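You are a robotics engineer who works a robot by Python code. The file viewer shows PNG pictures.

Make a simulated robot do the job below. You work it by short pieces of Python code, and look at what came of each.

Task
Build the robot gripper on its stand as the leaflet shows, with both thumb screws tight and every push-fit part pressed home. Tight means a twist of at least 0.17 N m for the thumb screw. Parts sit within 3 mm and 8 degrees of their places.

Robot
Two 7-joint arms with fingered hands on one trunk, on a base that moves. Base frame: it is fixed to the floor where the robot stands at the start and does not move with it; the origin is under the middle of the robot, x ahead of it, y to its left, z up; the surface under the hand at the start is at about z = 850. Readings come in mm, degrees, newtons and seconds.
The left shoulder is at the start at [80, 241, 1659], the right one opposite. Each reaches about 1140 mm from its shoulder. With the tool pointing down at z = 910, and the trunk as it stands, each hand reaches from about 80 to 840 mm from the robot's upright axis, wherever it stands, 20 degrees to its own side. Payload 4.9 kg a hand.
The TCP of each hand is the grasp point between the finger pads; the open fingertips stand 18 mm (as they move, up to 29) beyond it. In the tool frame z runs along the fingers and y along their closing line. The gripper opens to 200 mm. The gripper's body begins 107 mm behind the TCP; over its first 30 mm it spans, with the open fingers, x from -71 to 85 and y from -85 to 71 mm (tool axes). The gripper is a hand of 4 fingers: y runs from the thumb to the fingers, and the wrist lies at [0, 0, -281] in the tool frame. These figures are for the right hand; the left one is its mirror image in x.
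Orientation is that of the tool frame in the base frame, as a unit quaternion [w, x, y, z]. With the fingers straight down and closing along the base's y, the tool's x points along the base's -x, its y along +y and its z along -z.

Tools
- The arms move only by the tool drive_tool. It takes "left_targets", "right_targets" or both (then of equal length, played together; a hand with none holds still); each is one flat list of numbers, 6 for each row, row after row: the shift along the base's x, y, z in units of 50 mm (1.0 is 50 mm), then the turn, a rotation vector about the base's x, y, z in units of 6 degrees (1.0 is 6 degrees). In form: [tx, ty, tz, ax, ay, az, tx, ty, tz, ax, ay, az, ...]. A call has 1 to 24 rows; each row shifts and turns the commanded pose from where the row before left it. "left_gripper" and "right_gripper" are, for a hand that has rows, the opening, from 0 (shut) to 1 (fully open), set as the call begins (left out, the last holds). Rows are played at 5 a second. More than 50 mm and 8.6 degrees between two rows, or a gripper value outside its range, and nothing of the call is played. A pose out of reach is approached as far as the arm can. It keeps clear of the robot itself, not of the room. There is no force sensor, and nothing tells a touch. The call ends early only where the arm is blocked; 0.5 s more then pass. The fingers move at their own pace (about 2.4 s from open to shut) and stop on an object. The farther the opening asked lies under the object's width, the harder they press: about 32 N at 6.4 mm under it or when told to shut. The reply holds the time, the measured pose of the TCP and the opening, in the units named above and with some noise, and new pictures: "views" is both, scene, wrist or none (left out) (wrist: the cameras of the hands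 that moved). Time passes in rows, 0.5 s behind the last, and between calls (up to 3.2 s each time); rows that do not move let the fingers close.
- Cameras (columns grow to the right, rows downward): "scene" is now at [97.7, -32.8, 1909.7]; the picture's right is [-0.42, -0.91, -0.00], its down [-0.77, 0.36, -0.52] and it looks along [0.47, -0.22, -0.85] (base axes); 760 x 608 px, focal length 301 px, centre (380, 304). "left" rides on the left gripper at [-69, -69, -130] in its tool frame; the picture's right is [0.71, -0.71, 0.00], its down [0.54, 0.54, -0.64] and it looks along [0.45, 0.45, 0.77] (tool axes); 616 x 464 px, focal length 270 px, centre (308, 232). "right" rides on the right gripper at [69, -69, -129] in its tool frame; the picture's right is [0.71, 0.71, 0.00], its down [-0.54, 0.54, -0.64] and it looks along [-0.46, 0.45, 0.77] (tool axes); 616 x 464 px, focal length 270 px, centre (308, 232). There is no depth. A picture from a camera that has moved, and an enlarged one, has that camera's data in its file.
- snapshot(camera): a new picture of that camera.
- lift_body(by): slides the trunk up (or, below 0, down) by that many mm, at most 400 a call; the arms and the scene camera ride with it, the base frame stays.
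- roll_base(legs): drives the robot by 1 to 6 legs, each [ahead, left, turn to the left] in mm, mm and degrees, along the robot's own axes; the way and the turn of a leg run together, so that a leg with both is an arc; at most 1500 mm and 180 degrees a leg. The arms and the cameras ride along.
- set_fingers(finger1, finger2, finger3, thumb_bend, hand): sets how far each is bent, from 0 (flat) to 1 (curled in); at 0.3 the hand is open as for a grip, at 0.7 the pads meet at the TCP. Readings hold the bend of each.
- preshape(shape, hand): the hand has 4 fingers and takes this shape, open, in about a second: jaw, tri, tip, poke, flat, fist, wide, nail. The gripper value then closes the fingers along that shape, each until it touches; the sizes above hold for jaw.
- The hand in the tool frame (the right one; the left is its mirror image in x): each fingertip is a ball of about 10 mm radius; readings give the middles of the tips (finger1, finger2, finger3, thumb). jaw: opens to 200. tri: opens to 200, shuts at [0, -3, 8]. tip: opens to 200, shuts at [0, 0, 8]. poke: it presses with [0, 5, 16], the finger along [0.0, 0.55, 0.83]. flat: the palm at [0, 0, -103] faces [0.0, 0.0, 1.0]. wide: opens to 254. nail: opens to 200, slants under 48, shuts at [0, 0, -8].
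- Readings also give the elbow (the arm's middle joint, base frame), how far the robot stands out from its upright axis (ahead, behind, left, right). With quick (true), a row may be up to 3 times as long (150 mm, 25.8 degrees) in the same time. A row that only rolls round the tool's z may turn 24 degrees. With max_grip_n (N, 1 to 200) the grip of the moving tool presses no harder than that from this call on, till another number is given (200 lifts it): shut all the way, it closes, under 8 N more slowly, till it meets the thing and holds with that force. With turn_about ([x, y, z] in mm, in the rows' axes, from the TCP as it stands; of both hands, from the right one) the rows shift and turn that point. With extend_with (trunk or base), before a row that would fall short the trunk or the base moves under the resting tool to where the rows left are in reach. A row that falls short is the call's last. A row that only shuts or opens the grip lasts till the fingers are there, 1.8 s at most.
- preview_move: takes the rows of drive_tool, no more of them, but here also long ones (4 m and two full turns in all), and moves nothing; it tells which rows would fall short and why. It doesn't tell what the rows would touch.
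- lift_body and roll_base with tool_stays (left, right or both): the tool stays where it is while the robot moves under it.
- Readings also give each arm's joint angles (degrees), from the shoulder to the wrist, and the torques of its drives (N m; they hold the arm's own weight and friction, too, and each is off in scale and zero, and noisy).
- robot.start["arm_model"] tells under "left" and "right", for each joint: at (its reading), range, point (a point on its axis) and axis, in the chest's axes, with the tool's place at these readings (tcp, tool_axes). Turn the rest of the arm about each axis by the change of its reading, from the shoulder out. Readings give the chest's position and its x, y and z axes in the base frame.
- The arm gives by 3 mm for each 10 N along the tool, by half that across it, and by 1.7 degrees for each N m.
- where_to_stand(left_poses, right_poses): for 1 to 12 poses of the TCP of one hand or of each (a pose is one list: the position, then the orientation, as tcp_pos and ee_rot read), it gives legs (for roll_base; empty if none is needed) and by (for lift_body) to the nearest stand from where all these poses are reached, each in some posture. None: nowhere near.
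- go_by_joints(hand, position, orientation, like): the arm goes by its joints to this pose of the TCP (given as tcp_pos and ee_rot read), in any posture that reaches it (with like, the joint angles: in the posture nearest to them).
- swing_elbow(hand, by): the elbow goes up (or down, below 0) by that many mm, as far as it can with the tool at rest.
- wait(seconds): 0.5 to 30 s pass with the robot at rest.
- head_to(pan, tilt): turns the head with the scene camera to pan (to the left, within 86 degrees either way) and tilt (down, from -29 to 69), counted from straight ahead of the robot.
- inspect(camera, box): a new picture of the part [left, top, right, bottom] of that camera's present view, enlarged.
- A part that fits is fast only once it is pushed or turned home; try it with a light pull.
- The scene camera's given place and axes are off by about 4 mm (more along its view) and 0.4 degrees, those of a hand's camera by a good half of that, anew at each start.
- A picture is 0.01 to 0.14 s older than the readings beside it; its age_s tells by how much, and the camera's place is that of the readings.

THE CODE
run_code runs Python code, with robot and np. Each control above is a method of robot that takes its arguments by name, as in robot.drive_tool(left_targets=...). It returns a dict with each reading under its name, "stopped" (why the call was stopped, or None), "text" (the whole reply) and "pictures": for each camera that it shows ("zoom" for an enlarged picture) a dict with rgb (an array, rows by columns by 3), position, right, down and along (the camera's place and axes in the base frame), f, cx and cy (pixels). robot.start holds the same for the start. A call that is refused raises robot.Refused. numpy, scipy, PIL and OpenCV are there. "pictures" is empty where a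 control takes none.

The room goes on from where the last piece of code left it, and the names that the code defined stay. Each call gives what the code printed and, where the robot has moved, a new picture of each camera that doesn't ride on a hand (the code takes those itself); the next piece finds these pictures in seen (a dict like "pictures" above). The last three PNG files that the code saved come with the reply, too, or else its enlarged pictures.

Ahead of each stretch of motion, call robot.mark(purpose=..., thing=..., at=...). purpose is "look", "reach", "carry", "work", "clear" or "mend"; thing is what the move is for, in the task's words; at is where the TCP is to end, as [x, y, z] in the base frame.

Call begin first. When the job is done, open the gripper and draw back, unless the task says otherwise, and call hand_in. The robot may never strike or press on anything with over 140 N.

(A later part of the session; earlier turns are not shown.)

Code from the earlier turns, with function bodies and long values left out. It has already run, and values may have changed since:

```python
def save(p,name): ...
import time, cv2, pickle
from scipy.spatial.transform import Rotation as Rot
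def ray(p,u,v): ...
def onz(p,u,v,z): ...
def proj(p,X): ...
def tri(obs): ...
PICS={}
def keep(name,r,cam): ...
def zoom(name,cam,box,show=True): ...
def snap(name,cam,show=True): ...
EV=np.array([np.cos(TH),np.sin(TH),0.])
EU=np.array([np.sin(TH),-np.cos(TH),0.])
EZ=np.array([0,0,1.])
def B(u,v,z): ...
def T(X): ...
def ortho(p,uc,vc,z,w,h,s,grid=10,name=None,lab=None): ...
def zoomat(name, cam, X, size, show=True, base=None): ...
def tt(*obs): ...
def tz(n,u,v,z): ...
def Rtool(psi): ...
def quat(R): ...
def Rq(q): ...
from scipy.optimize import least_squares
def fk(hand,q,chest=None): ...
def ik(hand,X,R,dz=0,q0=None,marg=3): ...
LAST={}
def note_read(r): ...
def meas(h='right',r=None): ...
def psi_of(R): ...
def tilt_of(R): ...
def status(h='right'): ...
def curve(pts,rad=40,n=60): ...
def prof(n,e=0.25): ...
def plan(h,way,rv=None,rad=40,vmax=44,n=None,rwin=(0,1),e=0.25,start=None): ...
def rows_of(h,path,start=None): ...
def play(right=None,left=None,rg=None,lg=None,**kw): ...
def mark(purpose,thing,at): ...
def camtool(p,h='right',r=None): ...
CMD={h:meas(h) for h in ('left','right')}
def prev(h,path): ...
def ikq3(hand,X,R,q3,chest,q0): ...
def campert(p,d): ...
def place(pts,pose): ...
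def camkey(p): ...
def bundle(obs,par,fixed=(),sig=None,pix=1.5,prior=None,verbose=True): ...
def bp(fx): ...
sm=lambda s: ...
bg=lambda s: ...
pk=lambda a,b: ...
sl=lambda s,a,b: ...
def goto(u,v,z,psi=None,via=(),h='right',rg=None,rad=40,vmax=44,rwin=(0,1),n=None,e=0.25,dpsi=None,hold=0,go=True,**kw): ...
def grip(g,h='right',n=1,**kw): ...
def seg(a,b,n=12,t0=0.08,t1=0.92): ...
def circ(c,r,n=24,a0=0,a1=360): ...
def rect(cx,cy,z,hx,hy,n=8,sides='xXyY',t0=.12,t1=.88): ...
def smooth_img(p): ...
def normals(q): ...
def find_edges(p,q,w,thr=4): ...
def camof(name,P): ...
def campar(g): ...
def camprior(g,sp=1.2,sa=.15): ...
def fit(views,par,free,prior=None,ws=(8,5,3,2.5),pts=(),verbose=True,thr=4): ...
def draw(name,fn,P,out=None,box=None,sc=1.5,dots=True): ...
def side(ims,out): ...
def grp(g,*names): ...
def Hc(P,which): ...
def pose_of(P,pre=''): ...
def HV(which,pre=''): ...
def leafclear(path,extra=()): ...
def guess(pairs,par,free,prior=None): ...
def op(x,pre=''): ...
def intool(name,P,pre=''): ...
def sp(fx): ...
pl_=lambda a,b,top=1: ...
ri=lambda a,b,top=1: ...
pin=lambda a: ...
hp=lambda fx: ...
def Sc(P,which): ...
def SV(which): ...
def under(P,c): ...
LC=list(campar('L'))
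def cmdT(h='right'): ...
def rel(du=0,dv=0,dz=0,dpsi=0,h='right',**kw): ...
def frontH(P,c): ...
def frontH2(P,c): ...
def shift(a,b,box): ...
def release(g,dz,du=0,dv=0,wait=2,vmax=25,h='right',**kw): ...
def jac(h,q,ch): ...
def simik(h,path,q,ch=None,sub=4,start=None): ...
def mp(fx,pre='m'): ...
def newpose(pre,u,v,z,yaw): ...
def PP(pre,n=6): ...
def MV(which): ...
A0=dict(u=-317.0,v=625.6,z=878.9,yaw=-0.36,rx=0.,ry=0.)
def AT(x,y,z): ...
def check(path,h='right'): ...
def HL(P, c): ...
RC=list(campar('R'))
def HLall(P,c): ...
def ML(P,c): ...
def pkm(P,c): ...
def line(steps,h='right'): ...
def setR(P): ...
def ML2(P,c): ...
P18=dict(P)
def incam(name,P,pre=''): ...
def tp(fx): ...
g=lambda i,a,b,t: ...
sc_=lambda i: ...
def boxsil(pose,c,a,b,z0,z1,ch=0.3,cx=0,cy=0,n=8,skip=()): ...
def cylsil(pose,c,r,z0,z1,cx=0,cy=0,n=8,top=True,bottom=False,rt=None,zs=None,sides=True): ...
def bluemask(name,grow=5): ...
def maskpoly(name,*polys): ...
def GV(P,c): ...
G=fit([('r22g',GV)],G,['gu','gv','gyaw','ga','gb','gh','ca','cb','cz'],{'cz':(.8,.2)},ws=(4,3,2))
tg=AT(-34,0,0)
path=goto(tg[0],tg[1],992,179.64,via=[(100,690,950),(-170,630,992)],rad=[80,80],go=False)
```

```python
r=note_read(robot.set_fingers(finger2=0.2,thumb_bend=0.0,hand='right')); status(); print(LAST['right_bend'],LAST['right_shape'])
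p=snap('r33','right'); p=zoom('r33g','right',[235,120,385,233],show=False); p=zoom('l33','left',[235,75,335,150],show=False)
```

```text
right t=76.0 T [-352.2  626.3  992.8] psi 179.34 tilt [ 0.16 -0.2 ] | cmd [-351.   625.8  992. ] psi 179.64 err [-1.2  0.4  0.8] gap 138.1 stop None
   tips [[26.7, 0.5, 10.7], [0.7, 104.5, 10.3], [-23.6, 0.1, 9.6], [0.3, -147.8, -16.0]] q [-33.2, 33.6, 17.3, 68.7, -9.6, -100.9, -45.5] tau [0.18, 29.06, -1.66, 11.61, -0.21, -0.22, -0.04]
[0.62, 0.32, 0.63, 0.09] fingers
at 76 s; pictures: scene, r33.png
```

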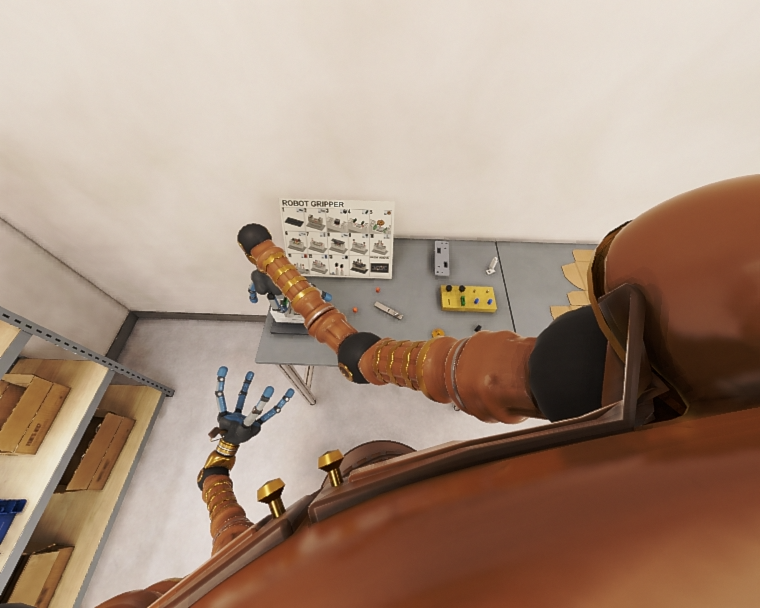

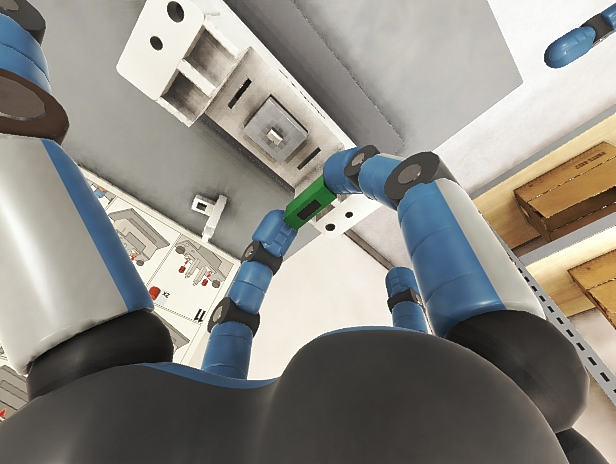

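```python
def zoompts(name,cam,X,base,margin=12,minw=100,show=False,P=None):
    q=proj(base if P is None else P,X); H,W=base['rgb'].shape[:2]
    lo,hi=q.min(0)-margin,q.max(0)+margin; w=max(hi[0]-lo[0],(hi[1]-lo[1])*W/H,minw); w=min(w,W); h=w*H/W; c=(lo+hi)/2
    l=np.clip(c[0]-w/2,0,W-w); t=np.clip(c[1]-h/2,0,H-h)
    return zoom(name,cam,[l,t,l+w,t+h],show)
def regR(tag,groups,P,ws=(16,10,6,3,2),off=(1,.5,-.7),show=False):
    b=snap(tag,'right',show=False); P=dict(P); P.update(campar('R')); d=B(*off); P.update(R_x=float(d[0]),R_y=float(d[1]),R_z=float(d[2])); views=[]; grp('R',tag)
    for i,w in enumerate(groups):
        fn=HV(w) if isinstance(w,str) else w; n='%s_%d'%(tag,i); zoompts(n,'right',np.concatenate(fn(P,b)),b,minw=130); grp('R',n); bluemask(n); views.append((n,fn))
    P=fit(views,P,RC[:3],camprior('R',3,.15),ws=ws[:2],verbose=False)
    P=fit(views,P,RC,camprior('R',3,.12),ws=ws[2:])
    print('    cam corr T',T(np.array([P[k] for k in RC[:3]])).round(2))
    if show: side([draw(n,f,P,sc=.66) for n,f in views],'reg')
    return P
# left camera: register by the label patch against the reference picture l18
REFL=dict(name='l18',P={k:P18[k] for k in LC}); LREF=camof('l18',P18)
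def regL(name,box=None):
    """gives picture `name` the reference pose, shifted so that the housing's label matches"""
    p=PICS[name]; ref=PICS['lref']; k=ref['f']/p['f']
    M=np.array([[k,0,ref['cx']-k*p['cx']+.5*k-.5],[0,k,ref['cy']-k*p['cy']+.5*k-.5]])
    PICS['_t']=dict(rgb=cv2.warpAffine(p['rgb'],M,(616,464),flags=cv2.INTER_CUBIC,borderMode=cv2.BORDER_REPLICATE))
    s=shift('lref','_t',box or (195,275,415,325))
    for kk in('position','right','down','along'): p[kk]=LREF[kk].copy()
    p['cx0'],p['cy0']=p['cx'],p['cy']; p['cx']+=s[0]/k; p['cy']+=s[1]/k; p.pop('grp',None); return s
PICS['lref']=dict(PICS['l18'])
def lzoom(name,box,show=False):
    r_=zoom('_l','left',[262,105,362,180],show=False); s=regL('_l')
    p=zoom(name,'left',box,show); k=r_['f']/p['f']
    for kk in('position','right','down','along'): p[kk]=LREF[kk].copy()
    p['cx']+=s[0]/k; p['cy']+=s[1]/k; print('    left shift',s); return p
P=dict(P18); P.update({k:G[k] for k in 'ga gb gh ca cb cz'.split()})
P=regR('r33',['smp bgp endp','smm bgm','slp slm'],P,show=True)
grp('R','r33g'); bluemask('r33g'); p=lzoom('l33',[235,75,335,150])
side([PICS['r33g']['rgb'],PICS['l33']['rgb']],'a')
```

```text
R_x=1.17(0.26), R_y=-0.88(0.30), R_z=-1.41(0.14), R_a=0.00(0.08), R_b=-0.08(0.08), R_c=0.01(0.03)
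    ['r33_0 50/52 med 0.53', 'r33_1 40/40 med 0.25', 'r33_2 44/44 med 0.26']
    cam corr T [ 0.25  1.44 -1.41]
    left shift [ 0.13 -0.15  1.  ]
at 76 s; pictures: reg.png, a.png
```

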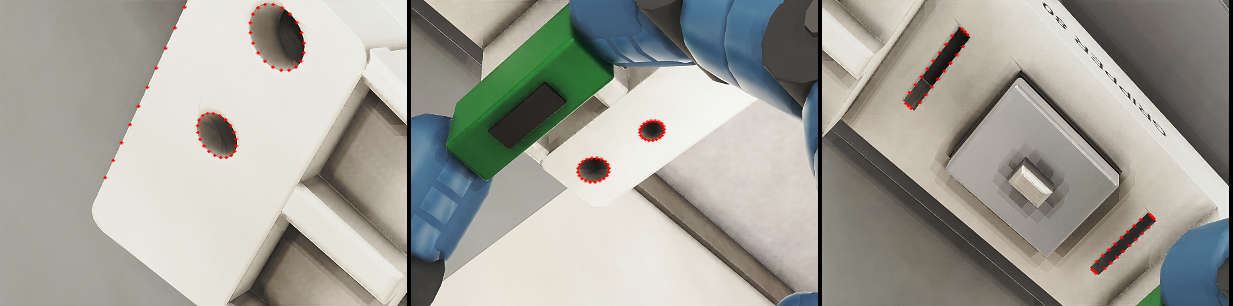

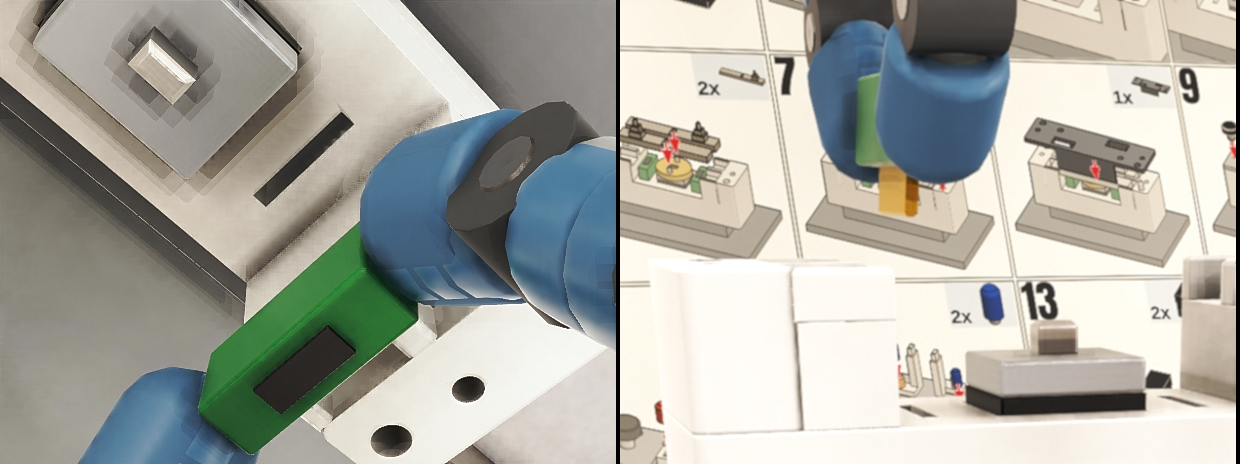

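```python
def GL(P,c): return boxsil(pose_of(P,'g'),c,P['ba'],P['bb'],-P['bh'],0,0.1,n=6,skip='t')+[place(seg((-5.75,17.75,1),(-5.75,17.75,17),8),pose_of(P,'g'))]
P.update(newpose('g',-351,625.8,966,-.4)); P.update(ba=1.5,bb=12,bh=10)
P=guess([('r33g',209,352,mp((6,18,0),'g')),('r33g',198,410,mp((6,18,18),'g')),('r33g',250,456,mp((-6,18,18),'g')),('r33g',418,319,mp((-6,-18,18),'g')),('r33g',330,324,mp((3,-8,18),'g')),('r33g',279,413,mp((-3,8,18.8),'g')),('l33',259,213,mp((-1.5,12,-10),'g')),('l33',298,214,mp((1.5,-12,-10),'g')),('l33',236,162,mp((-6,18,0),'g')),('l33',238,77,mp((-6,18,18),'g'))],P,PP('g'))
bluemask('l33',2)
gv=[('r33g',GV),('l33',GL)]
P=fit(gv,P,PP('g')+['bh','bb'],{'bb':(12,.3)},ws=(4,3,2))
def relA(P,pre,x=(0,0,0)):
    X=place(x,pose_of(P,pre)); o=place((0,0,0),pose_of(A0)); R=(place(np.eye(3),pose_of(A0))-o).T; return (R.T@(X-o)).round(2)
print('base',relA(P,'g'),'blade tip',relA(P,'g',(0,0,-10)),'in tool',intool('r33g',P,'g')[0].round(2))
side([draw('r33g',GV,P,sc=2,box=(180,210,440,464)),draw('l33',GL,P,sc=3,box=(200,60,340,230))],'o'); P33=dict(P)
```

```text
guess {'gu': -353.09, 'gv': 625.8, 'gz': 966.85, 'gyaw': 0.21, 'grx': -0.64, 'gry': 6.12} rms 1.89
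gu=-353.54(0.08), gv=626.78(0.16), gz=965.29(0.27), gyaw=0.16(0.25), grx=-0.43(0.39), gry=4.41(0.32), bh=8.74(0.30), bb=11.85(0.24)
    ['r33g 44/72 med 0.27', 'l33 23/32 med 0.68']
base [-36.55   0.95  86.39] blade tip [-37.32   0.87  76.42] in tool [-0.17  1.55 26.9 ]
at 76 s; pictures: o.png
```

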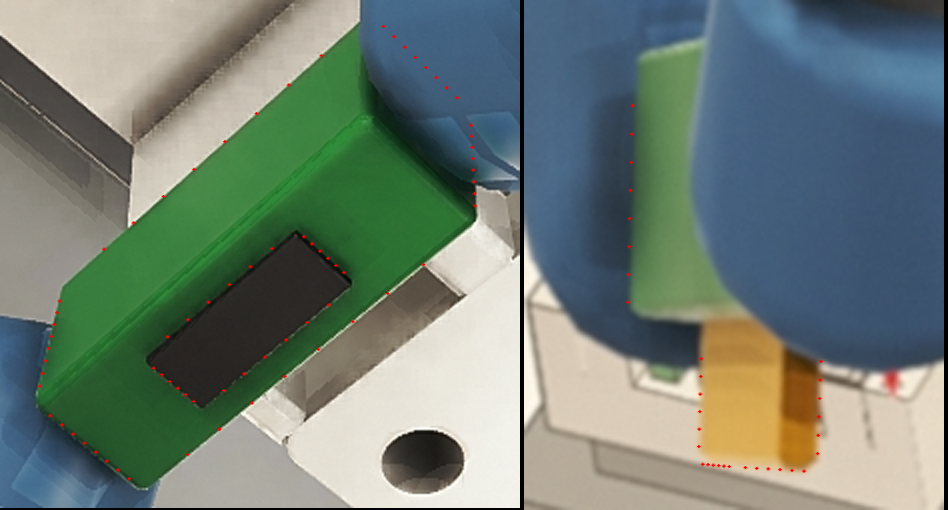

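```python
def mat(pose):
    o=place((0,0,0),pose); M=np.eye(4); M[:3,:3]=(place(np.eye(3),pose)-o).T; M[:3,3]=o; return M
def Amat(x,y,z,yaw=0): 
    M=np.eye(4); M[:3,:3]=Rot.from_euler('z',yaw,degrees=True).as_matrix(); M[:3,3]=(x,y,z); return mat(pose_of(A0))@M
def align(P,pre,goal,n=5,lat=0.5,h='right',zs=None,tiltgain=1.0):
    """path that takes the held part from its fitted pose to goal (4x4); sideways and turning first"""
    C=mat(pose_of(P,pre)); p0,R0=CMD[h]; rv=Rot.from_matrix(goal[:3,:3]@C[:3,:3].T).as_rotvec(); rv[:2]*=tiltgain; d=goal[:3,3]-C[:3,3]; out=[]
    f=prof(n,0.3) if zs is None else np.array(zs)/abs(d[2]); n=len(f)
    for i in range(n):
        a=min(1,(i+1)/max(n*lat,1)); Q=Rot.from_rotvec(rv*a).as_matrix()
        out.append((C[:3,3]+Q@(p0-C[:3,3])+np.array([d[0]*a,d[1]*a,d[2]*f[i]]),Q@R0))
    print('align d',T(d).round(2),'rot',T(np.degrees(rv)).round(2)); return out
r=play(right=align(P,'g',Amat(-34,0,48),n=6)); status()
P=regR('r34',['smp bgp endp','smm bgm','slp'],P,off=(.3,1.2,-1.2),show=True)
p=zoom('r34g','right',[235,150,385,263],show=False); grp('R','r34g'); bluemask('r34g'); p=lzoom('l34',[245,110,325,170]); bluemask('l34',2)
side([PICS['r34g']['rgb'],PICS['l34']['rgb']],'a')
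```

```text
align d [  2.54  -0.96 -38.39] rot [ 0.42 -4.41 -0.53]
right t=77.7 T [-350.6  626.   954.5] psi 178.94 tilt [4.53 0.22] | cmd [-350.5  624.6  953.7] psi 179.09 err [-0.1  1.4  0.8] gap 139.0 stop None
   tips [[26.7, 0.5, 10.7], [-0.2, 109.4, 8.6], [-23.6, 0.1, 9.6], [0.4, -149.1, -17.0]] q [-32.6, 35.3, 15.7, 60.1, -12.3, -97.2, -43.3] tau [0.36, 30.18, -1.64, 11.31, -0.43, -0.28, -0.04]
R_x=1.82(0.20), R_y=-1.33(0.24), R_z=-0.87(0.12), R_a=-0.05(0.07), R_b=-0.03(0.07), R_c=0.12(0.03)
    ['r34_0 51/52 med 0.67', 'r34_1 40/40 med 0.26', 'r34_2 22/22 med 0.50']
    cam corr T [ 0.36  2.23 -0.87]
    left shift [ 0.33 -0.45  0.99]
at 78 s; pictures: scene, reg.png, a.png
```

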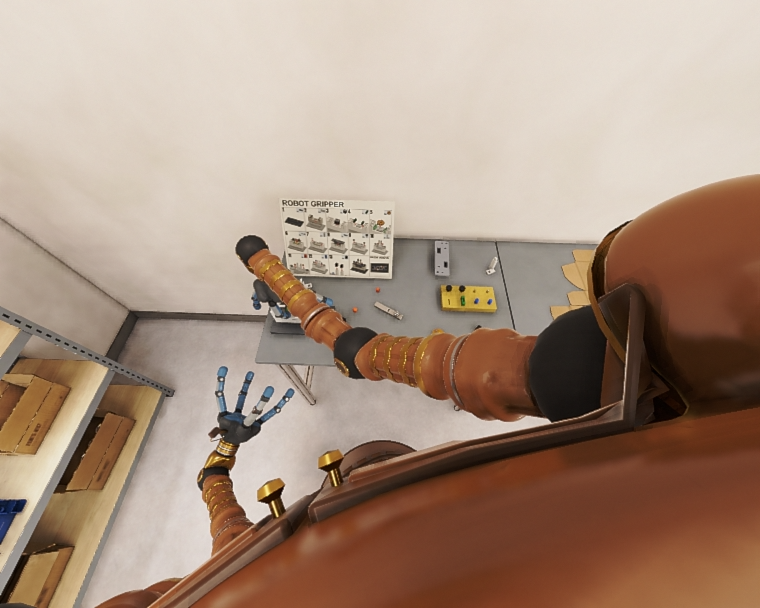

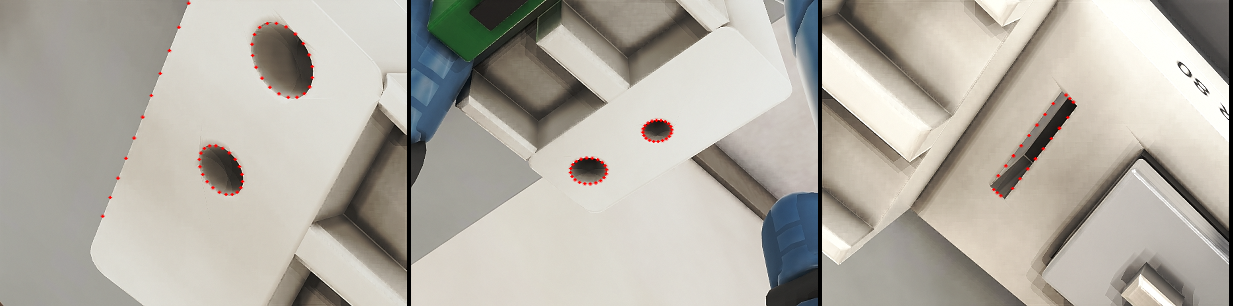

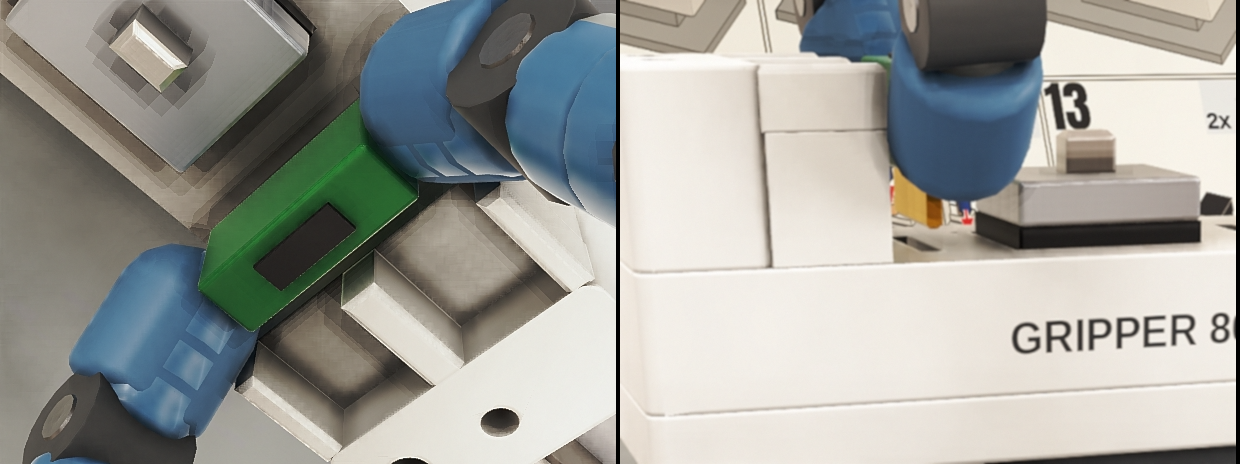

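```python
def topose(M):
    Rt=np.stack([EU,EV,EZ],0)@M[:3,:3]; t=T(M[:3,3])
    yaw=np.degrees(np.arctan2(Rt[1,0],Rt[0,0]))
    f=lambda x:(mat([0,0,0,x[0],x[1],x[2]])[:3,:3]-M[:3,:3]).ravel()
    s=least_squares(f,[yaw,0,0]); return list(map(float,t))+list(map(float,s.x))
def carry_pose(Pold,nold,Pnew,nnew,pre):
    t,R=incam(nold,Pold,pre); c=camof(nnew,Pnew); Rc=np.stack([c['right'],c['down'],c['along']],1); U_,_,V_=np.linalg.svd(Rc@R)
    M=np.eye(4); M[:3,:3]=U_@V_; M[:3,3]=c['position']+Rc@t; Q=dict(Pnew); Q.update(zip(PP(pre),topose(M))); return Q
P=carry_pose(P33,'r33g',P,'r34g','g'); print('carried',relA(P,'g'),relA(P,'g',(0,0,-9)),[round(P[k],2) for k in PP('g')[3:]])
def GL2(P,c): return [place(x,pose_of(P,'g')) for x in (seg((1.5,-12,-5.3),(1.5,-12,-7.5),4),seg((-1.5,-12,-5.3),(-1.5,-12,-7.5),4))]
P=fit([('r34g',GV)],P,PP('g'),{k:(P[k],.5) for k in PP('g')},ws=(4,3,2))
print('refit',relA(P,'g'),relA(P,'g',(0,0,-9)))
side([draw('r34g',GV,P,sc=1.6,box=(180,90,440,350)),draw('l34',lambda P,c:GL(P,c)+HV('slm')(P,c),P,sc=4,box=(250,165,370,270))],'o'); P34=dict(P)
```

```text
carried [-33.58   0.21  48.34] [-33.58   0.21  39.34] [-0.18, -0.04, 0.01]
gu=-350.51(0.13), gv=626.02(0.21), gz=927.43(0.35), gyaw=-0.16(0.27), grx=0.12(0.38), gry=-0.25(0.26)
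    ['r34g 44/72 med 0.26']
refit [-33.51   0.21  48.53] [-33.47   0.23  39.53]
at 78 s; pictures: o.png
```

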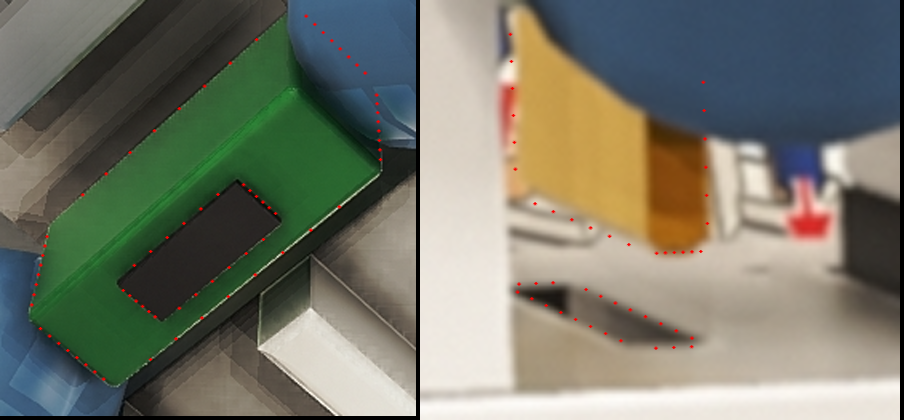

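```python
r=play(right=align(P,'g',Amat(-34,0,38.3),zs=[1,2.5,4,5.5,7,8.7,10.2],lat=.25,tiltgain=0)); status(); print(LAST['right_bend'])
P=regR('r35',['smp bgp','smm bgm','slp'],P,off=(.3,1.5,-1.),show=False)
p=zoom('r35g','right',[235,150,385,263],show=False); grp('R','r35g'); bluemask('r35g'); p=lzoom('l35',[245,110,325,170])
P=carry_pose(P34,'r34g',P,'r35g','g'); print('carried',relA(P,'g'))
P=fit([('r35g',GV)],P,PP('g'),{k:(P[k],1.5) for k in PP('g')},ws=(6,4,3,2)); print('refit',relA(P,'g'))
side([PICS['r35g']['rgb'],PICS['l35']['rgb']],'a'); P35=dict(P)
```

```text
align d [ -0.49  -0.2  -10.23] rot [ 0.   0.  -0.2]
right t=79.3 T [-351.7  623.6  945.5] psi 178.97 tilt [4.39 0.31] | cmd [-351.   624.4  943.5] psi 178.89 err [-0.7 -0.9  2. ] gap 138.9 stop None
   tips [[26.7, 0.5, 10.7], [-0.2, 109.4, 8.6], [-23.6, 0.1, 9.6], [0.4, -149.1, -17.0]] q [-32.5, 35.3, 15.7, 58.9, -12.3, -95.9, -43.1] tau [-0.23, 26.67, -1.23, 9.82, -0.03, -0.44, -0.06]
[0.63, 0.3, 0.63, 0.09]
R_x=1.68(0.19), R_y=-1.21(0.28), R_z=-0.96(0.13), R_a=0.03(0.08), R_b=-0.06(0.07), R_c=0.19(0.04)
    ['r35_0 40/40 med 0.93', 'r35_1 40/40 med 0.24', 'r35_2 22/22 med 0.73']
    cam corr T [ 0.31  2.04 -0.96]
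    left shift [-0.11  0.33  0.99]
carried [-33.65  -0.14  39.95]
gu=-351.03(0.21), gv=626.19(0.42), gz=919.35(0.60), gyaw=-0.24(0.34), grx=0.70(0.63), gry=1.53(0.31)
    ['r35g 43/72 med 0.19']
refit [-34.03   0.37  40.45]
at 79 s; pictures: scene, a.png
```

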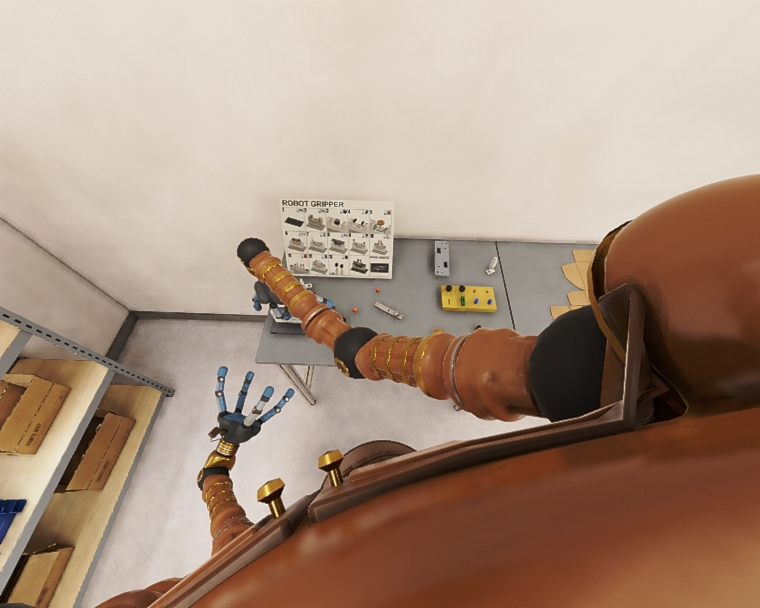

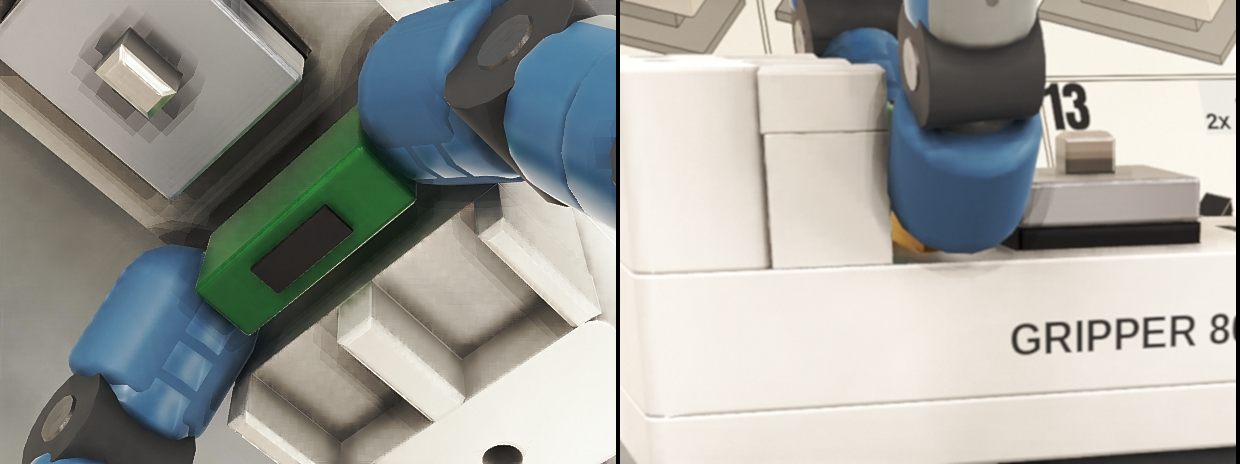

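```python
mark('work','green switch',(-351,624.4,941))
r=play(right=line([(0,0,-1.5),(0,0,-1.5),(0,0,-1.5)])); status(); print(LAST['right_bend'])
P=regR('r36',['smp bgp','smm bgm','slp'],P,off=(.3,1.5,-1.),show=False)
p=zoom('r36g','right',[235,150,385,263],show=False); grp('R','r36g'); bluemask('r36g'); p=lzoom('l36',[245,110,325,170])
P=carry_pose(P35,'r35g',P,'r36g','g'); print('carried',relA(P,'g'))
P=fit([('r36g',GV)],P,PP('g'),{k:(P[k],1.5) for k in PP('g')},ws=(6,4,3,2)); print('refit',relA(P,'g'))
side([PICS['r36g']['rgb'],PICS['l36']['rgb']],'a'); P36=dict(P)
```

```text
right t=80.2 T [-353.   624.3  943.6] psi 178.97 tilt [4.39 0.31] | cmd [-351.   624.4  939. ] psi 178.89 err [-2.  -0.1  4.6] gap 138.6 stop None
   tips [[26.7, 0.5, 10.7], [-0.2, 109.4, 8.6], [-23.6, 0.1, 9.6], [0.4, -149.1, -17.0]] q [-32.4, 35.5, 15.6, 58.2, -12.3, -95.4, -43.0] tau [-0.08, 24.95, -0.85, 8.18, -0.02, -0.27, -0.03]
[0.63, 0.3, 0.64, 0.09]
R_x=2.09(0.19), R_y=-1.61(0.27), R_z=-1.60(0.13), R_a=0.02(0.08), R_b=-0.07(0.07), R_c=0.10(0.04)
    ['r36_0 40/40 med 0.80', 'r36_1 40/40 med 0.25', 'r36_2 22/22 med 0.84']
    cam corr T [ 0.49  2.59 -1.6 ]
    left shift [-0.97  0.86  0.99]
carried [-34.78   0.5   38.14]
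gu=-351.30(0.19), gv=626.14(0.39), gz=917.70(0.52), gyaw=-0.13(0.42), grx=0.89(0.71), gry=0.31(0.31)
    ['r36g 43/72 med 0.17']
refit [-34.3    0.32  38.8 ]
at 80 s; pictures: scene, a.png
```

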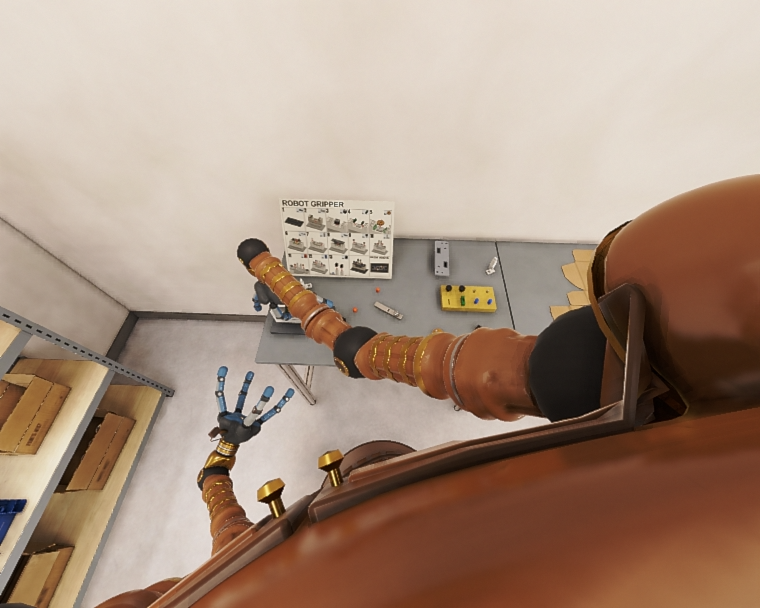

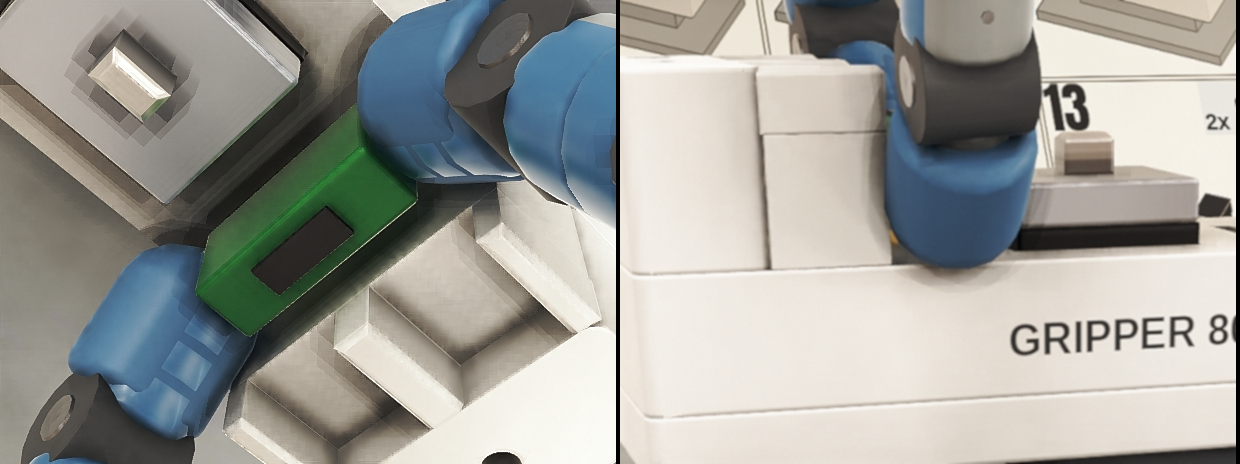

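```python
def to_pose(u,v,z,psi,n=4,h='right',zs=None,lat=1.0):
    p0,R0=CMD[h]; rv=Rot.from_matrix(Rtool(psi)@R0.T).as_rotvec(); d=B(u,v,z)-p0; f=prof(n,.3); out=[]
    for i in range(n):
        a=min(1,f[i]/lat); out.append((p0+np.array([d[0]*a,d[1]*a,d[2]*f[i]]),Rot.from_rotvec(rv*a).as_matrix()@R0))
    return out
mark('work','green switch',(-349,624.6,958))
r=play(right=line([(0,0,4.2)]))
r=note_read(robot.set_fingers(finger1=0.57,finger3=0.57,hand='right')); print(LAST['right_bend'],LAST['right_fingertips'])
r=play(right=to_pose(-348.3,624.6,969,179.6,n=4)); status()
p=lzoom('l37',[245,110,325,170],show=True)
```

```text
[0.56, 0.2, 0.57, 0.09] [[43.6, 0.2, 8.9], [-0.6, 124.7, 0.0], [-42.5, 0.2, 8.1], [0.4, -149.1, -17.0]]
right t=83.1 T [-348.6  623.7  969.4] psi 179.46 tilt [0.17 0.28] | cmd [-348.3  624.6  969. ] psi 179.60 err [-0.3 -0.9  0.4] gap 143.1 stop None
   tips [[44.8, 0.1, 8.7], [-0.6, 124.7, 0.0], [-43.4, 0.1, 7.8], [0.4, -149.1, -17.0]] q [-33.9, 32.7, 18.6, 67.1, -10.3, -98.1, -45.8] tau [-0.37, 28.3, -1.7, 11.86, -0.26, -0.26, 0.0]
    left shift [1.29 0.03 1.  ]
at 83 s; pictures: scene, l37.png
```

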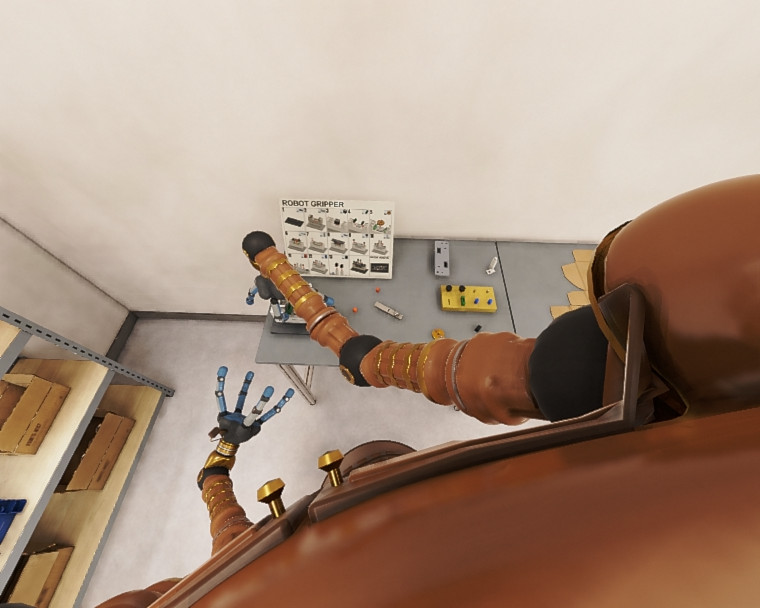

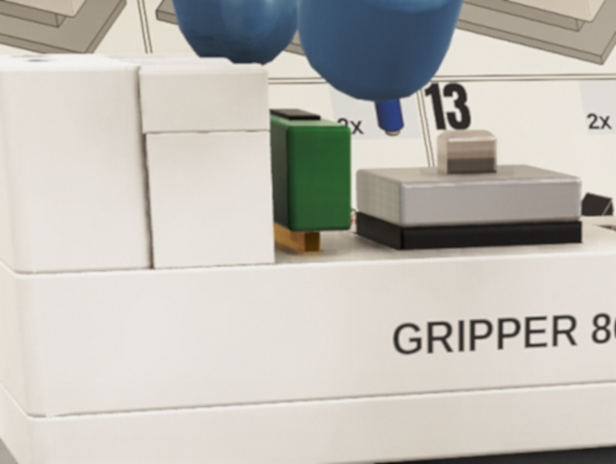

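```python
r=note_read(robot.set_fingers(finger1=0.76,finger3=0.76,hand='right')); print(LAST['right_bend'],LAST['right_fingertips'])
r=play(right=line([(0,0,-3),(0,0,-3),(0,0,-3),(0,0,-3),(0,0,-3),(0,0,-2)])); status(); print(LAST['right_bend'])
p=lzoom('l38',[245,110,325,170],show=True)
```

```text
[0.71, 0.2, 0.71, 0.09] [[11.2, 0.5, 5.9], [-0.6, 124.7, 0.0], [-11.4, 0.0, 5.5], [0.4, -149.1, -17.0]]
right t=85.9 T [-349.6  625.3  956.4] psi 179.34 tilt [0.01 0.47] | cmd [-348.3  624.6  952. ] psi 179.60 err [-1.3  0.7  4.4] gap 135.8 stop None
   tips [[6.5, 0.0, 4.1], [-0.6, 124.7, 0.0], [-7.8, 0.3, 3.7], [0.4, -149.1, -17.0]] q [-33.6, 32.7, 18.4, 65.3, -10.2, -96.1, -45.6] tau [-0.15, 23.12, -1.46, 7.26, -0.02, -0.31, -0.03]
[0.72, 0.2, 0.72, 0.09]
    left shift [-1.4   1.02  1.  ]
at 86 s; pictures: scene, l38.png
```

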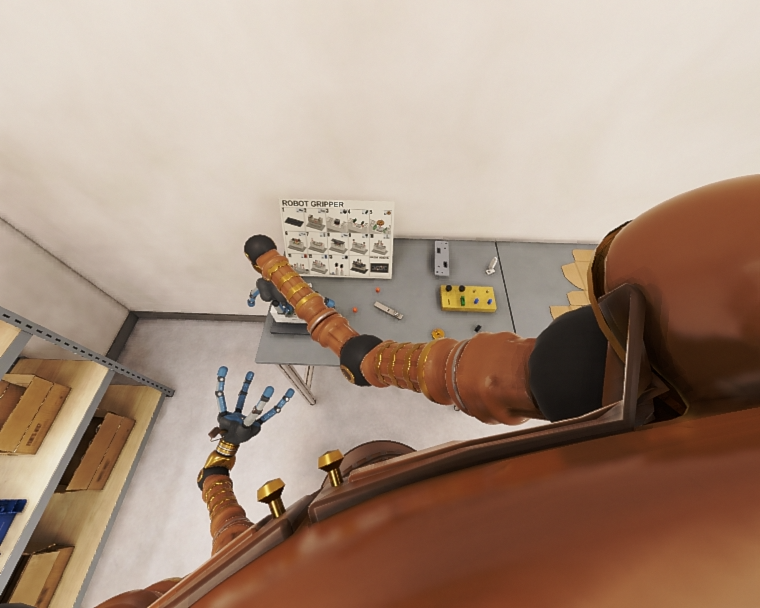

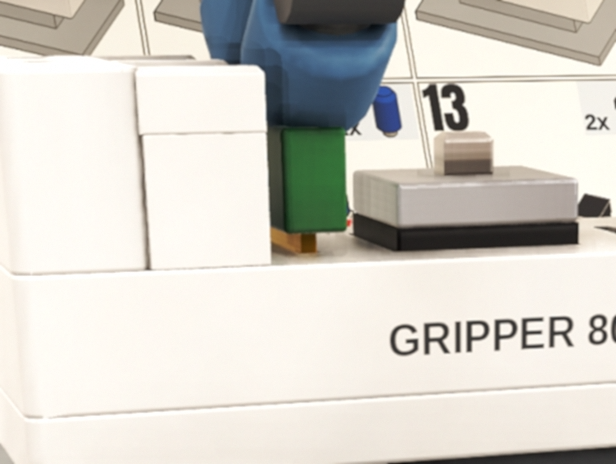

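```python
r=play(right=line([(0,0,-2),(0,0,-2),(0,0,-1.5)])); status(); print(LAST['right_bend'])
p=lzoom('l39',[245,110,325,170],show=True)
```

```text
right t=86.6 T [-347.7  625.4  952.3] psi 179.46 tilt [0.12 0.5 ] | cmd [-348.3  624.6  946.5] psi 179.60 err [0.6 0.8 5.8] gap 135.8 stop None
   tips [[6.5, 0.0, 4.1], [-0.6, 124.7, 0.0], [-7.8, 0.3, 3.7], [0.4, -149.1, -17.0]] q [-33.5, 32.8, 18.4, 64.6, -10.2, -95.6, -45.5] tau [0.11, 22.82, -1.35, 7.02, -0.08, -0.04, 0.01]
[0.72, 0.2, 0.72, 0.09]
    left shift [-0.36  1.25  1.  ]
at 87 s; pictures: scene, l39.png
```

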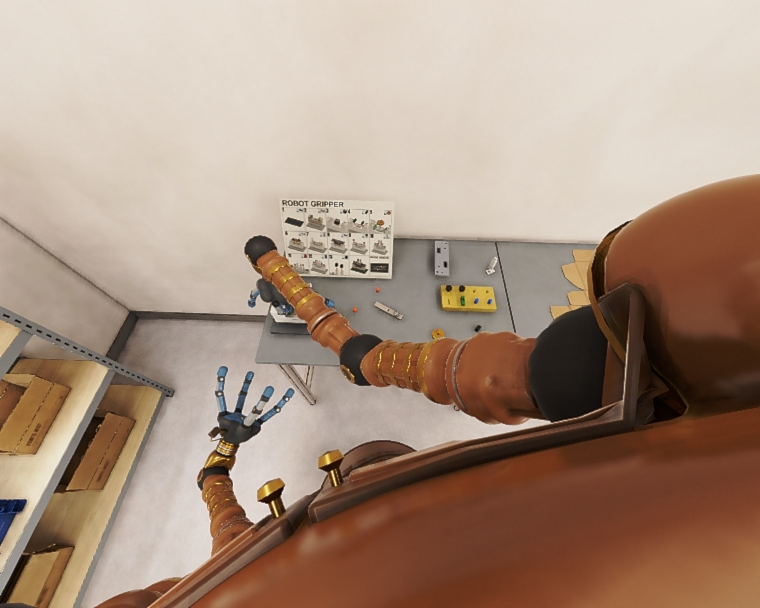

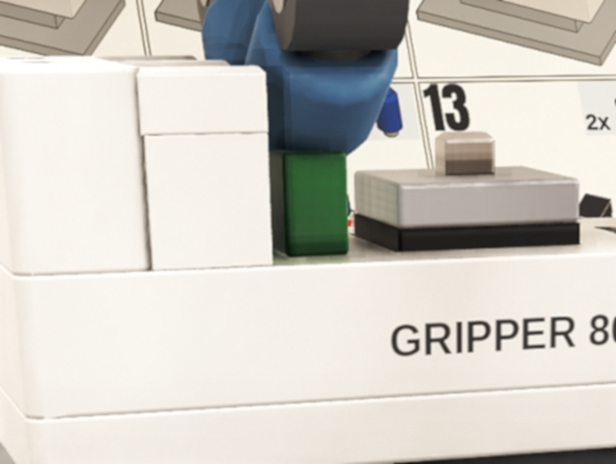

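```python
r=play(right=line([(0,0,-1.5),(0,0,-1.5)])); status()
mark('clear','green switch',(-348.3,624.6,990))
goto(-348.3,624.6,990,vmax=18); status()
p=lzoom('l40',[245,110,325,170])
Q=dict(P); Q.update(zip(PP('g'),topose(Amat(-34,0,35.8))))
fe=lambda P,c:[place(x,pose_of(P,'g')) for x in (seg((-6,-18,0),(6,-18,0),6),seg((-6,-18,18),(6,-18,18),6),seg((6,-18,0),(6,-18,18),6))]
draw('l40',fe,Q,'o',sc=3,box=(250,110,400,280));
```

```text
right t=87.2 T [-348.   625.6  952.1] psi 179.46 tilt [-0.03  0.11] | cmd [-348.3  624.6  943.5] psi 179.60 err [0.3 1.  8.6] gap 135.5 stop None
   tips [[6.5, 0.0, 4.1], [-0.6, 124.7, 0.0], [-7.8, 0.3, 3.7], [0.4, -149.1, -17.0]] q [-33.4, 32.9, 18.4, 64.2, -10.0, -95.4, -45.6] tau [-0.16, 18.72, -0.5, 4.62, -0.12, -0.13, -0.03]
right t=88.5 T [-346.5  625.   990.4] psi 179.46 tilt [ 0.14 -0.09] | cmd [-348.3  624.6  990. ] psi 179.60 err [1.8 0.4 0.4] gap 135.6 stop None
   tips [[6.5, 0.0, 4.1], [-0.6, 124.7, 0.0], [-7.8, 0.3, 3.7], [0.4, -149.1, -17.0]] q [-33.6, 32.9, 17.9, 69.8, -9.8, -101.2, -45.9] tau [0.47, 29.46, -1.97, 11.67, -0.31, -0.12, -0.02]
    left shift [1.84 0.49 1.  ]
at 88 s; pictures: scene, o.png
```

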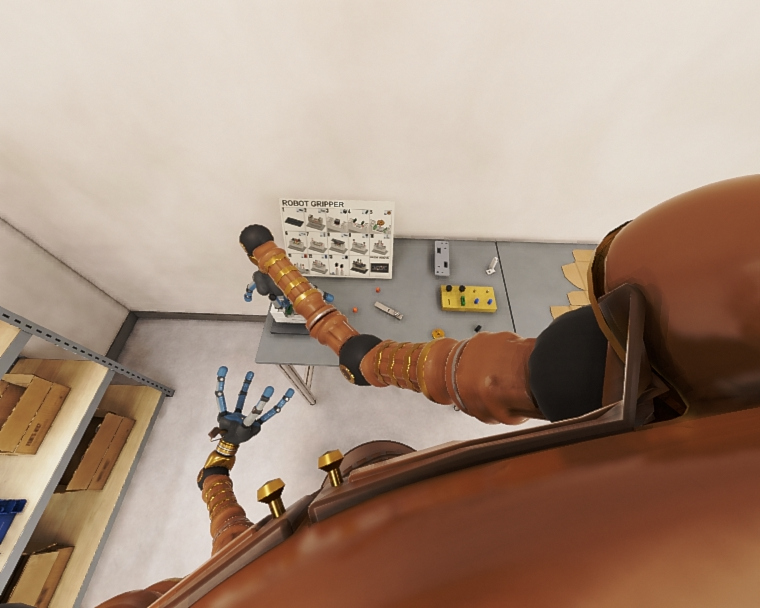

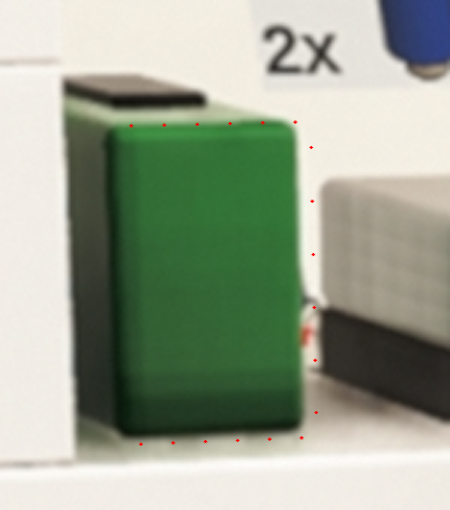

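```python
path=goto(273.8,707.4,922,dpsi=-180,via=[(-150,630,990),(273.8,707.4,960)],rad=[100,25],go=False); check(path)
mark('reach','green switch',(273.8,707.4,896))
r=play(right=path,rg=0.15); status(); print(LAST['right_bend'],LAST['right_shape'])
p=zoom('r41g','right',[235,130,385,243]); bluemask('r41g')
Q=fit([('r41g',GV)],dict(G,gu=273.8,gv=707.4,gz=871.5,gyaw=0),PP('g',4),ws=(16,10,6,3,2)); print(intool('r41g',Q,'g')[0])
draw('r41g',GV,Q,'r41g',sc=1);
```

```text
rows 23 q end [ -14.   20.   67.   92.  -19. -100.   63.] min margin [ 71.  77.  80.  43. 145.   4. 109.] max step 7.3 leaf 98.8
right t=94.2 T [273.8 707.2 923.4] psi 359.34 tilt [ 0.05 -0.22] | cmd [273.8 707.4 922. ] psi 359.60 err [-0.  -0.2  1.4] gap 29.8 stop None
   tips [[146.0, 0.1, -12.4], [0.3, 24.1, 7.9], [-145.9, 0.4, -13.0], [-0.2, -24.8, 8.0]] q [-14.6, 20.3, 67.3, 92.1, -19.0, -99.7, 63.0] tau [-0.14, 14.93, -4.32, 11.31, -0.1, -0.1, -0.01]
[0.0, 0.64, 0.0, 0.64] tip
gu=273.22(0.20), gv=707.76(0.20), gz=870.70(0.44), gyaw=-0.02(0.36)
    ['r41g 52/72 med 0.25']
[-1.71265114  0.19847153 52.92946057]
at 94 s; pictures: scene, r41g.png
```

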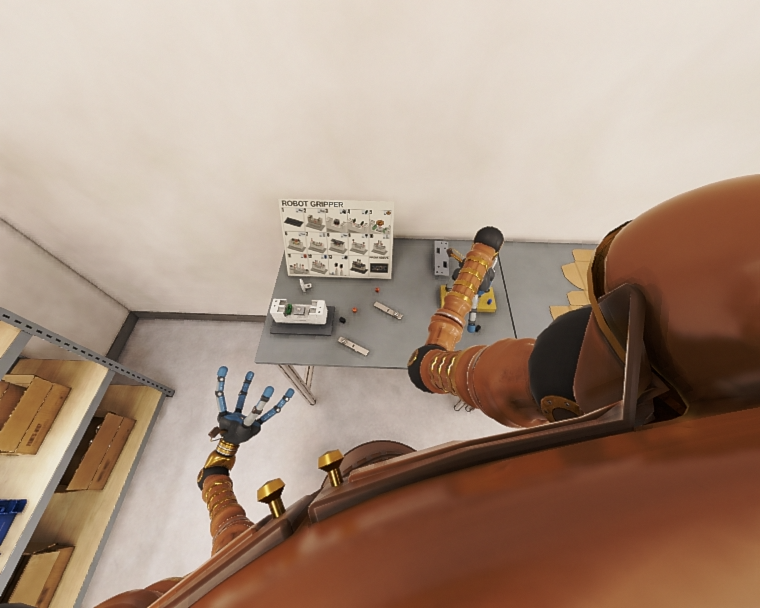

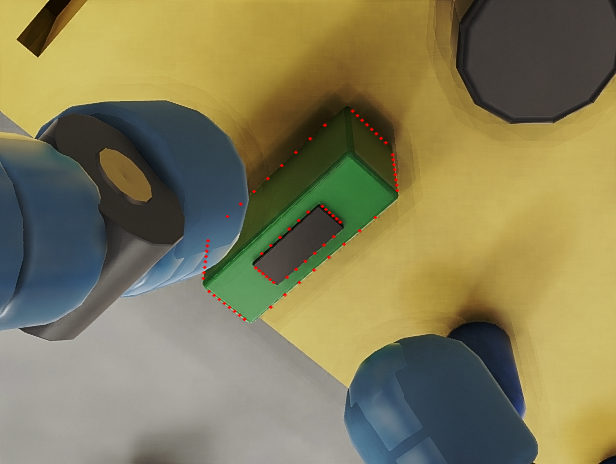

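```python
r=grip(0.10); print(LAST['time_s'],LAST['right_finger_gap'],LAST['right_fingertips'])
rel(-.3,-1.4,-25,.3,vmax=9); status()
if abs(T(meas()[0])[2]-cmdT()[2])<3.5 and abs(LAST['right_fingertips'][1][1]+LAST['right_fingertips'][3][1])<4:
    r=grip(0.0); print(LAST['time_s'],LAST['right_finger_gap'],LAST['right_fingertips'])
    p=zoom('r42g','right',[235,150,385,263],show=False)
    mark('carry','green switch',tuple(AT(34,0,35.8+29)))
    r=play(right=line([(0,0,3),(0,0,6),(0,0,8),(0,0,10),(0,0,9),(0,0,6)])); status()
p=zoom('r43g','right',[235,150,385,263],show=False)
side([PICS['r42g']['rgb'],PICS['r43g']['rgb']],'a')
```

```text
95.5 19.9 [[143.3, 0.4, -9.3], [-0.5, 17.1, 7.2], [-145.9, 0.4, -13.0], [0.3, -17.5, 7.0]]
right t=96.8 T [273.5 707.1 897.8] psi 359.93 tilt [0.11 0.03] | cmd [273.5 706.  897. ] psi 359.90 err [-0.   1.1  0.8] gap 20.1 stop None
   tips [[143.2, -0.3, -10.8], [0.0, 19.3, 7.8], [-145.9, 0.4, -13.0], [0.1, -20.3, 7.5]] q [-14.8, 19.2, 67.6, 89.4, -17.9, -96.4, 63.4] tau [-0.2, 14.3, -3.79, 11.13, -0.09, -0.14, -0.01]
98.1 9.5 [[132.7, 0.0, -2.6], [0.1, 11.7, 7.1], [-134.0, 0.1, -4.3], [-0.1, -11.6, 7.0]]
right t=99.8 T [272.8 704.3 940.2] psi 359.93 tilt [0. 0.] | cmd [273.5 706.  939. ] psi 359.90 err [-0.7 -1.7  1.2] gap 9.4 stop None
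   tips [[120.7, -0.2, 3.6], [0.1, 11.7, 7.1], [-114.7, 0.4, 5.6], [-0.1, -11.6, 7.0]] q [-14.9, 19.9, 66.8, 94.7, -18.6, -101.9, 62.5] tau [-0.13, 14.9, -4.36, 11.18, -0.2, -0.21, 0.01]
at 100 s; pictures: scene, a.png
```

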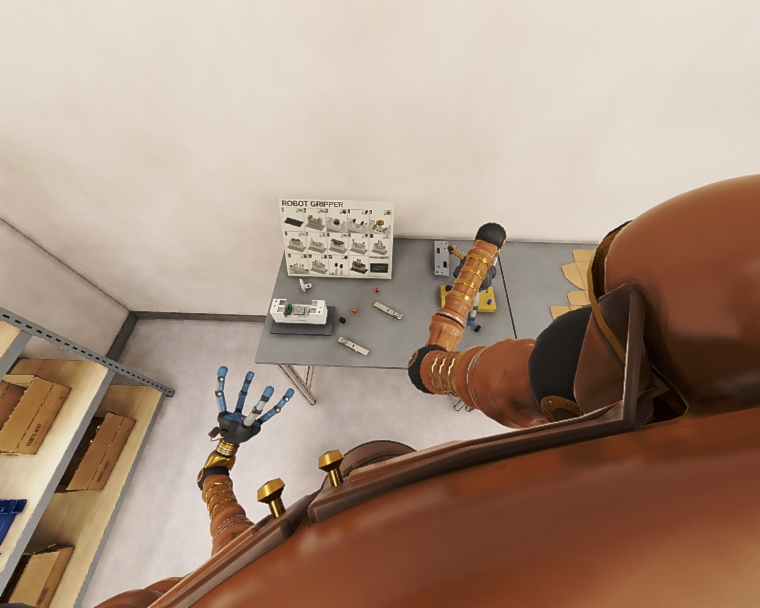

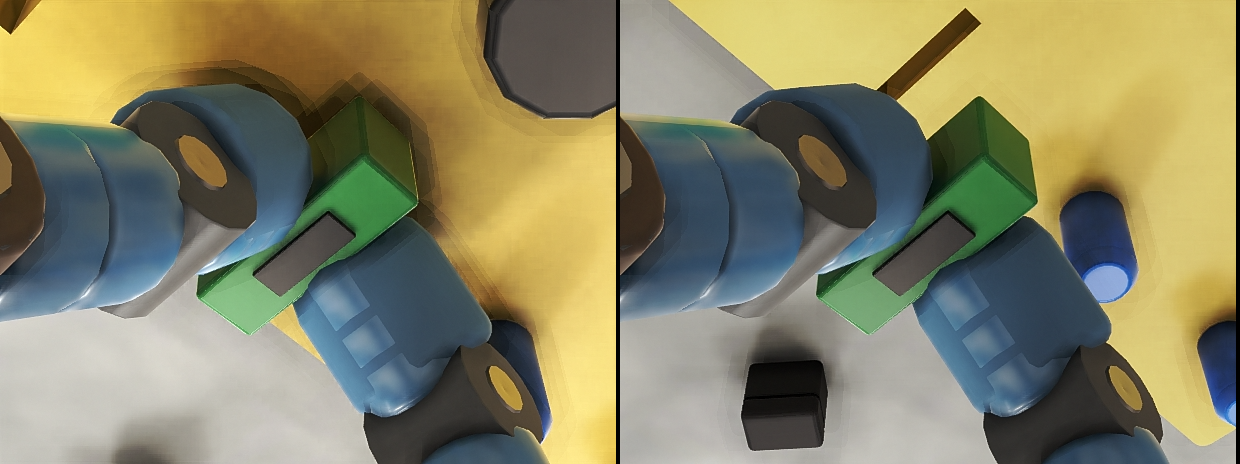

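```python
for i in range(3):
    r=note_read(robot.set_fingers(finger1=0.78,finger3=0.78,hand='right')); print(LAST['right_bend'],LAST['right_fingertips'])
    if LAST['right_fingertips'][0][0]-LAST['right_fingertips'][2][0]<54: break
if LAST['right_fingertips'][0][0]-LAST['right_fingertips'][2][0]<54:
    p=zoom('r44g','right',[235,150,385,263],show=False)
    for i in range(2):
        r=note_read(robot.set_fingers(finger2=0.0 if i==0 else 0.15,thumb_bend=0.0,hand='right')); print(LAST['right_bend'],LAST['right_fingertips'])
p=zoom('r45g','right',[235,150,385,263],show=False); bluemask('r45g')
side([PICS['r44g']['rgb'],PICS['r45g']['rgb']],'a')
```

```text
[0.45, 0.7, 0.48, 0.68] [[69.1, 0.2, 17.9], [0.1, 11.7, 7.1], [-62.3, -0.2, 14.8], [-0.1, -11.6, 7.0]]
[0.63, 0.7, 0.64, 0.68] [[26.1, 0.2, 9.1], [0.1, 11.7, 7.1], [-25.2, -0.8, 9.3], [-0.1, -11.6, 7.0]]
[0.64, 0.47, 0.64, 0.32] [[24.6, 0.2, 9.0], [-0.4, 62.8, 19.3], [-25.2, -0.8, 9.3], [-1.0, -96.9, 12.3]]
[0.64, 0.3, 0.64, 0.09] [[24.6, 0.2, 9.0], [0.4, 109.0, 8.2], [-25.2, -0.8, 9.3], [0.3, -148.9, -15.8]]
at 105 s; pictures: scene, a.png
```

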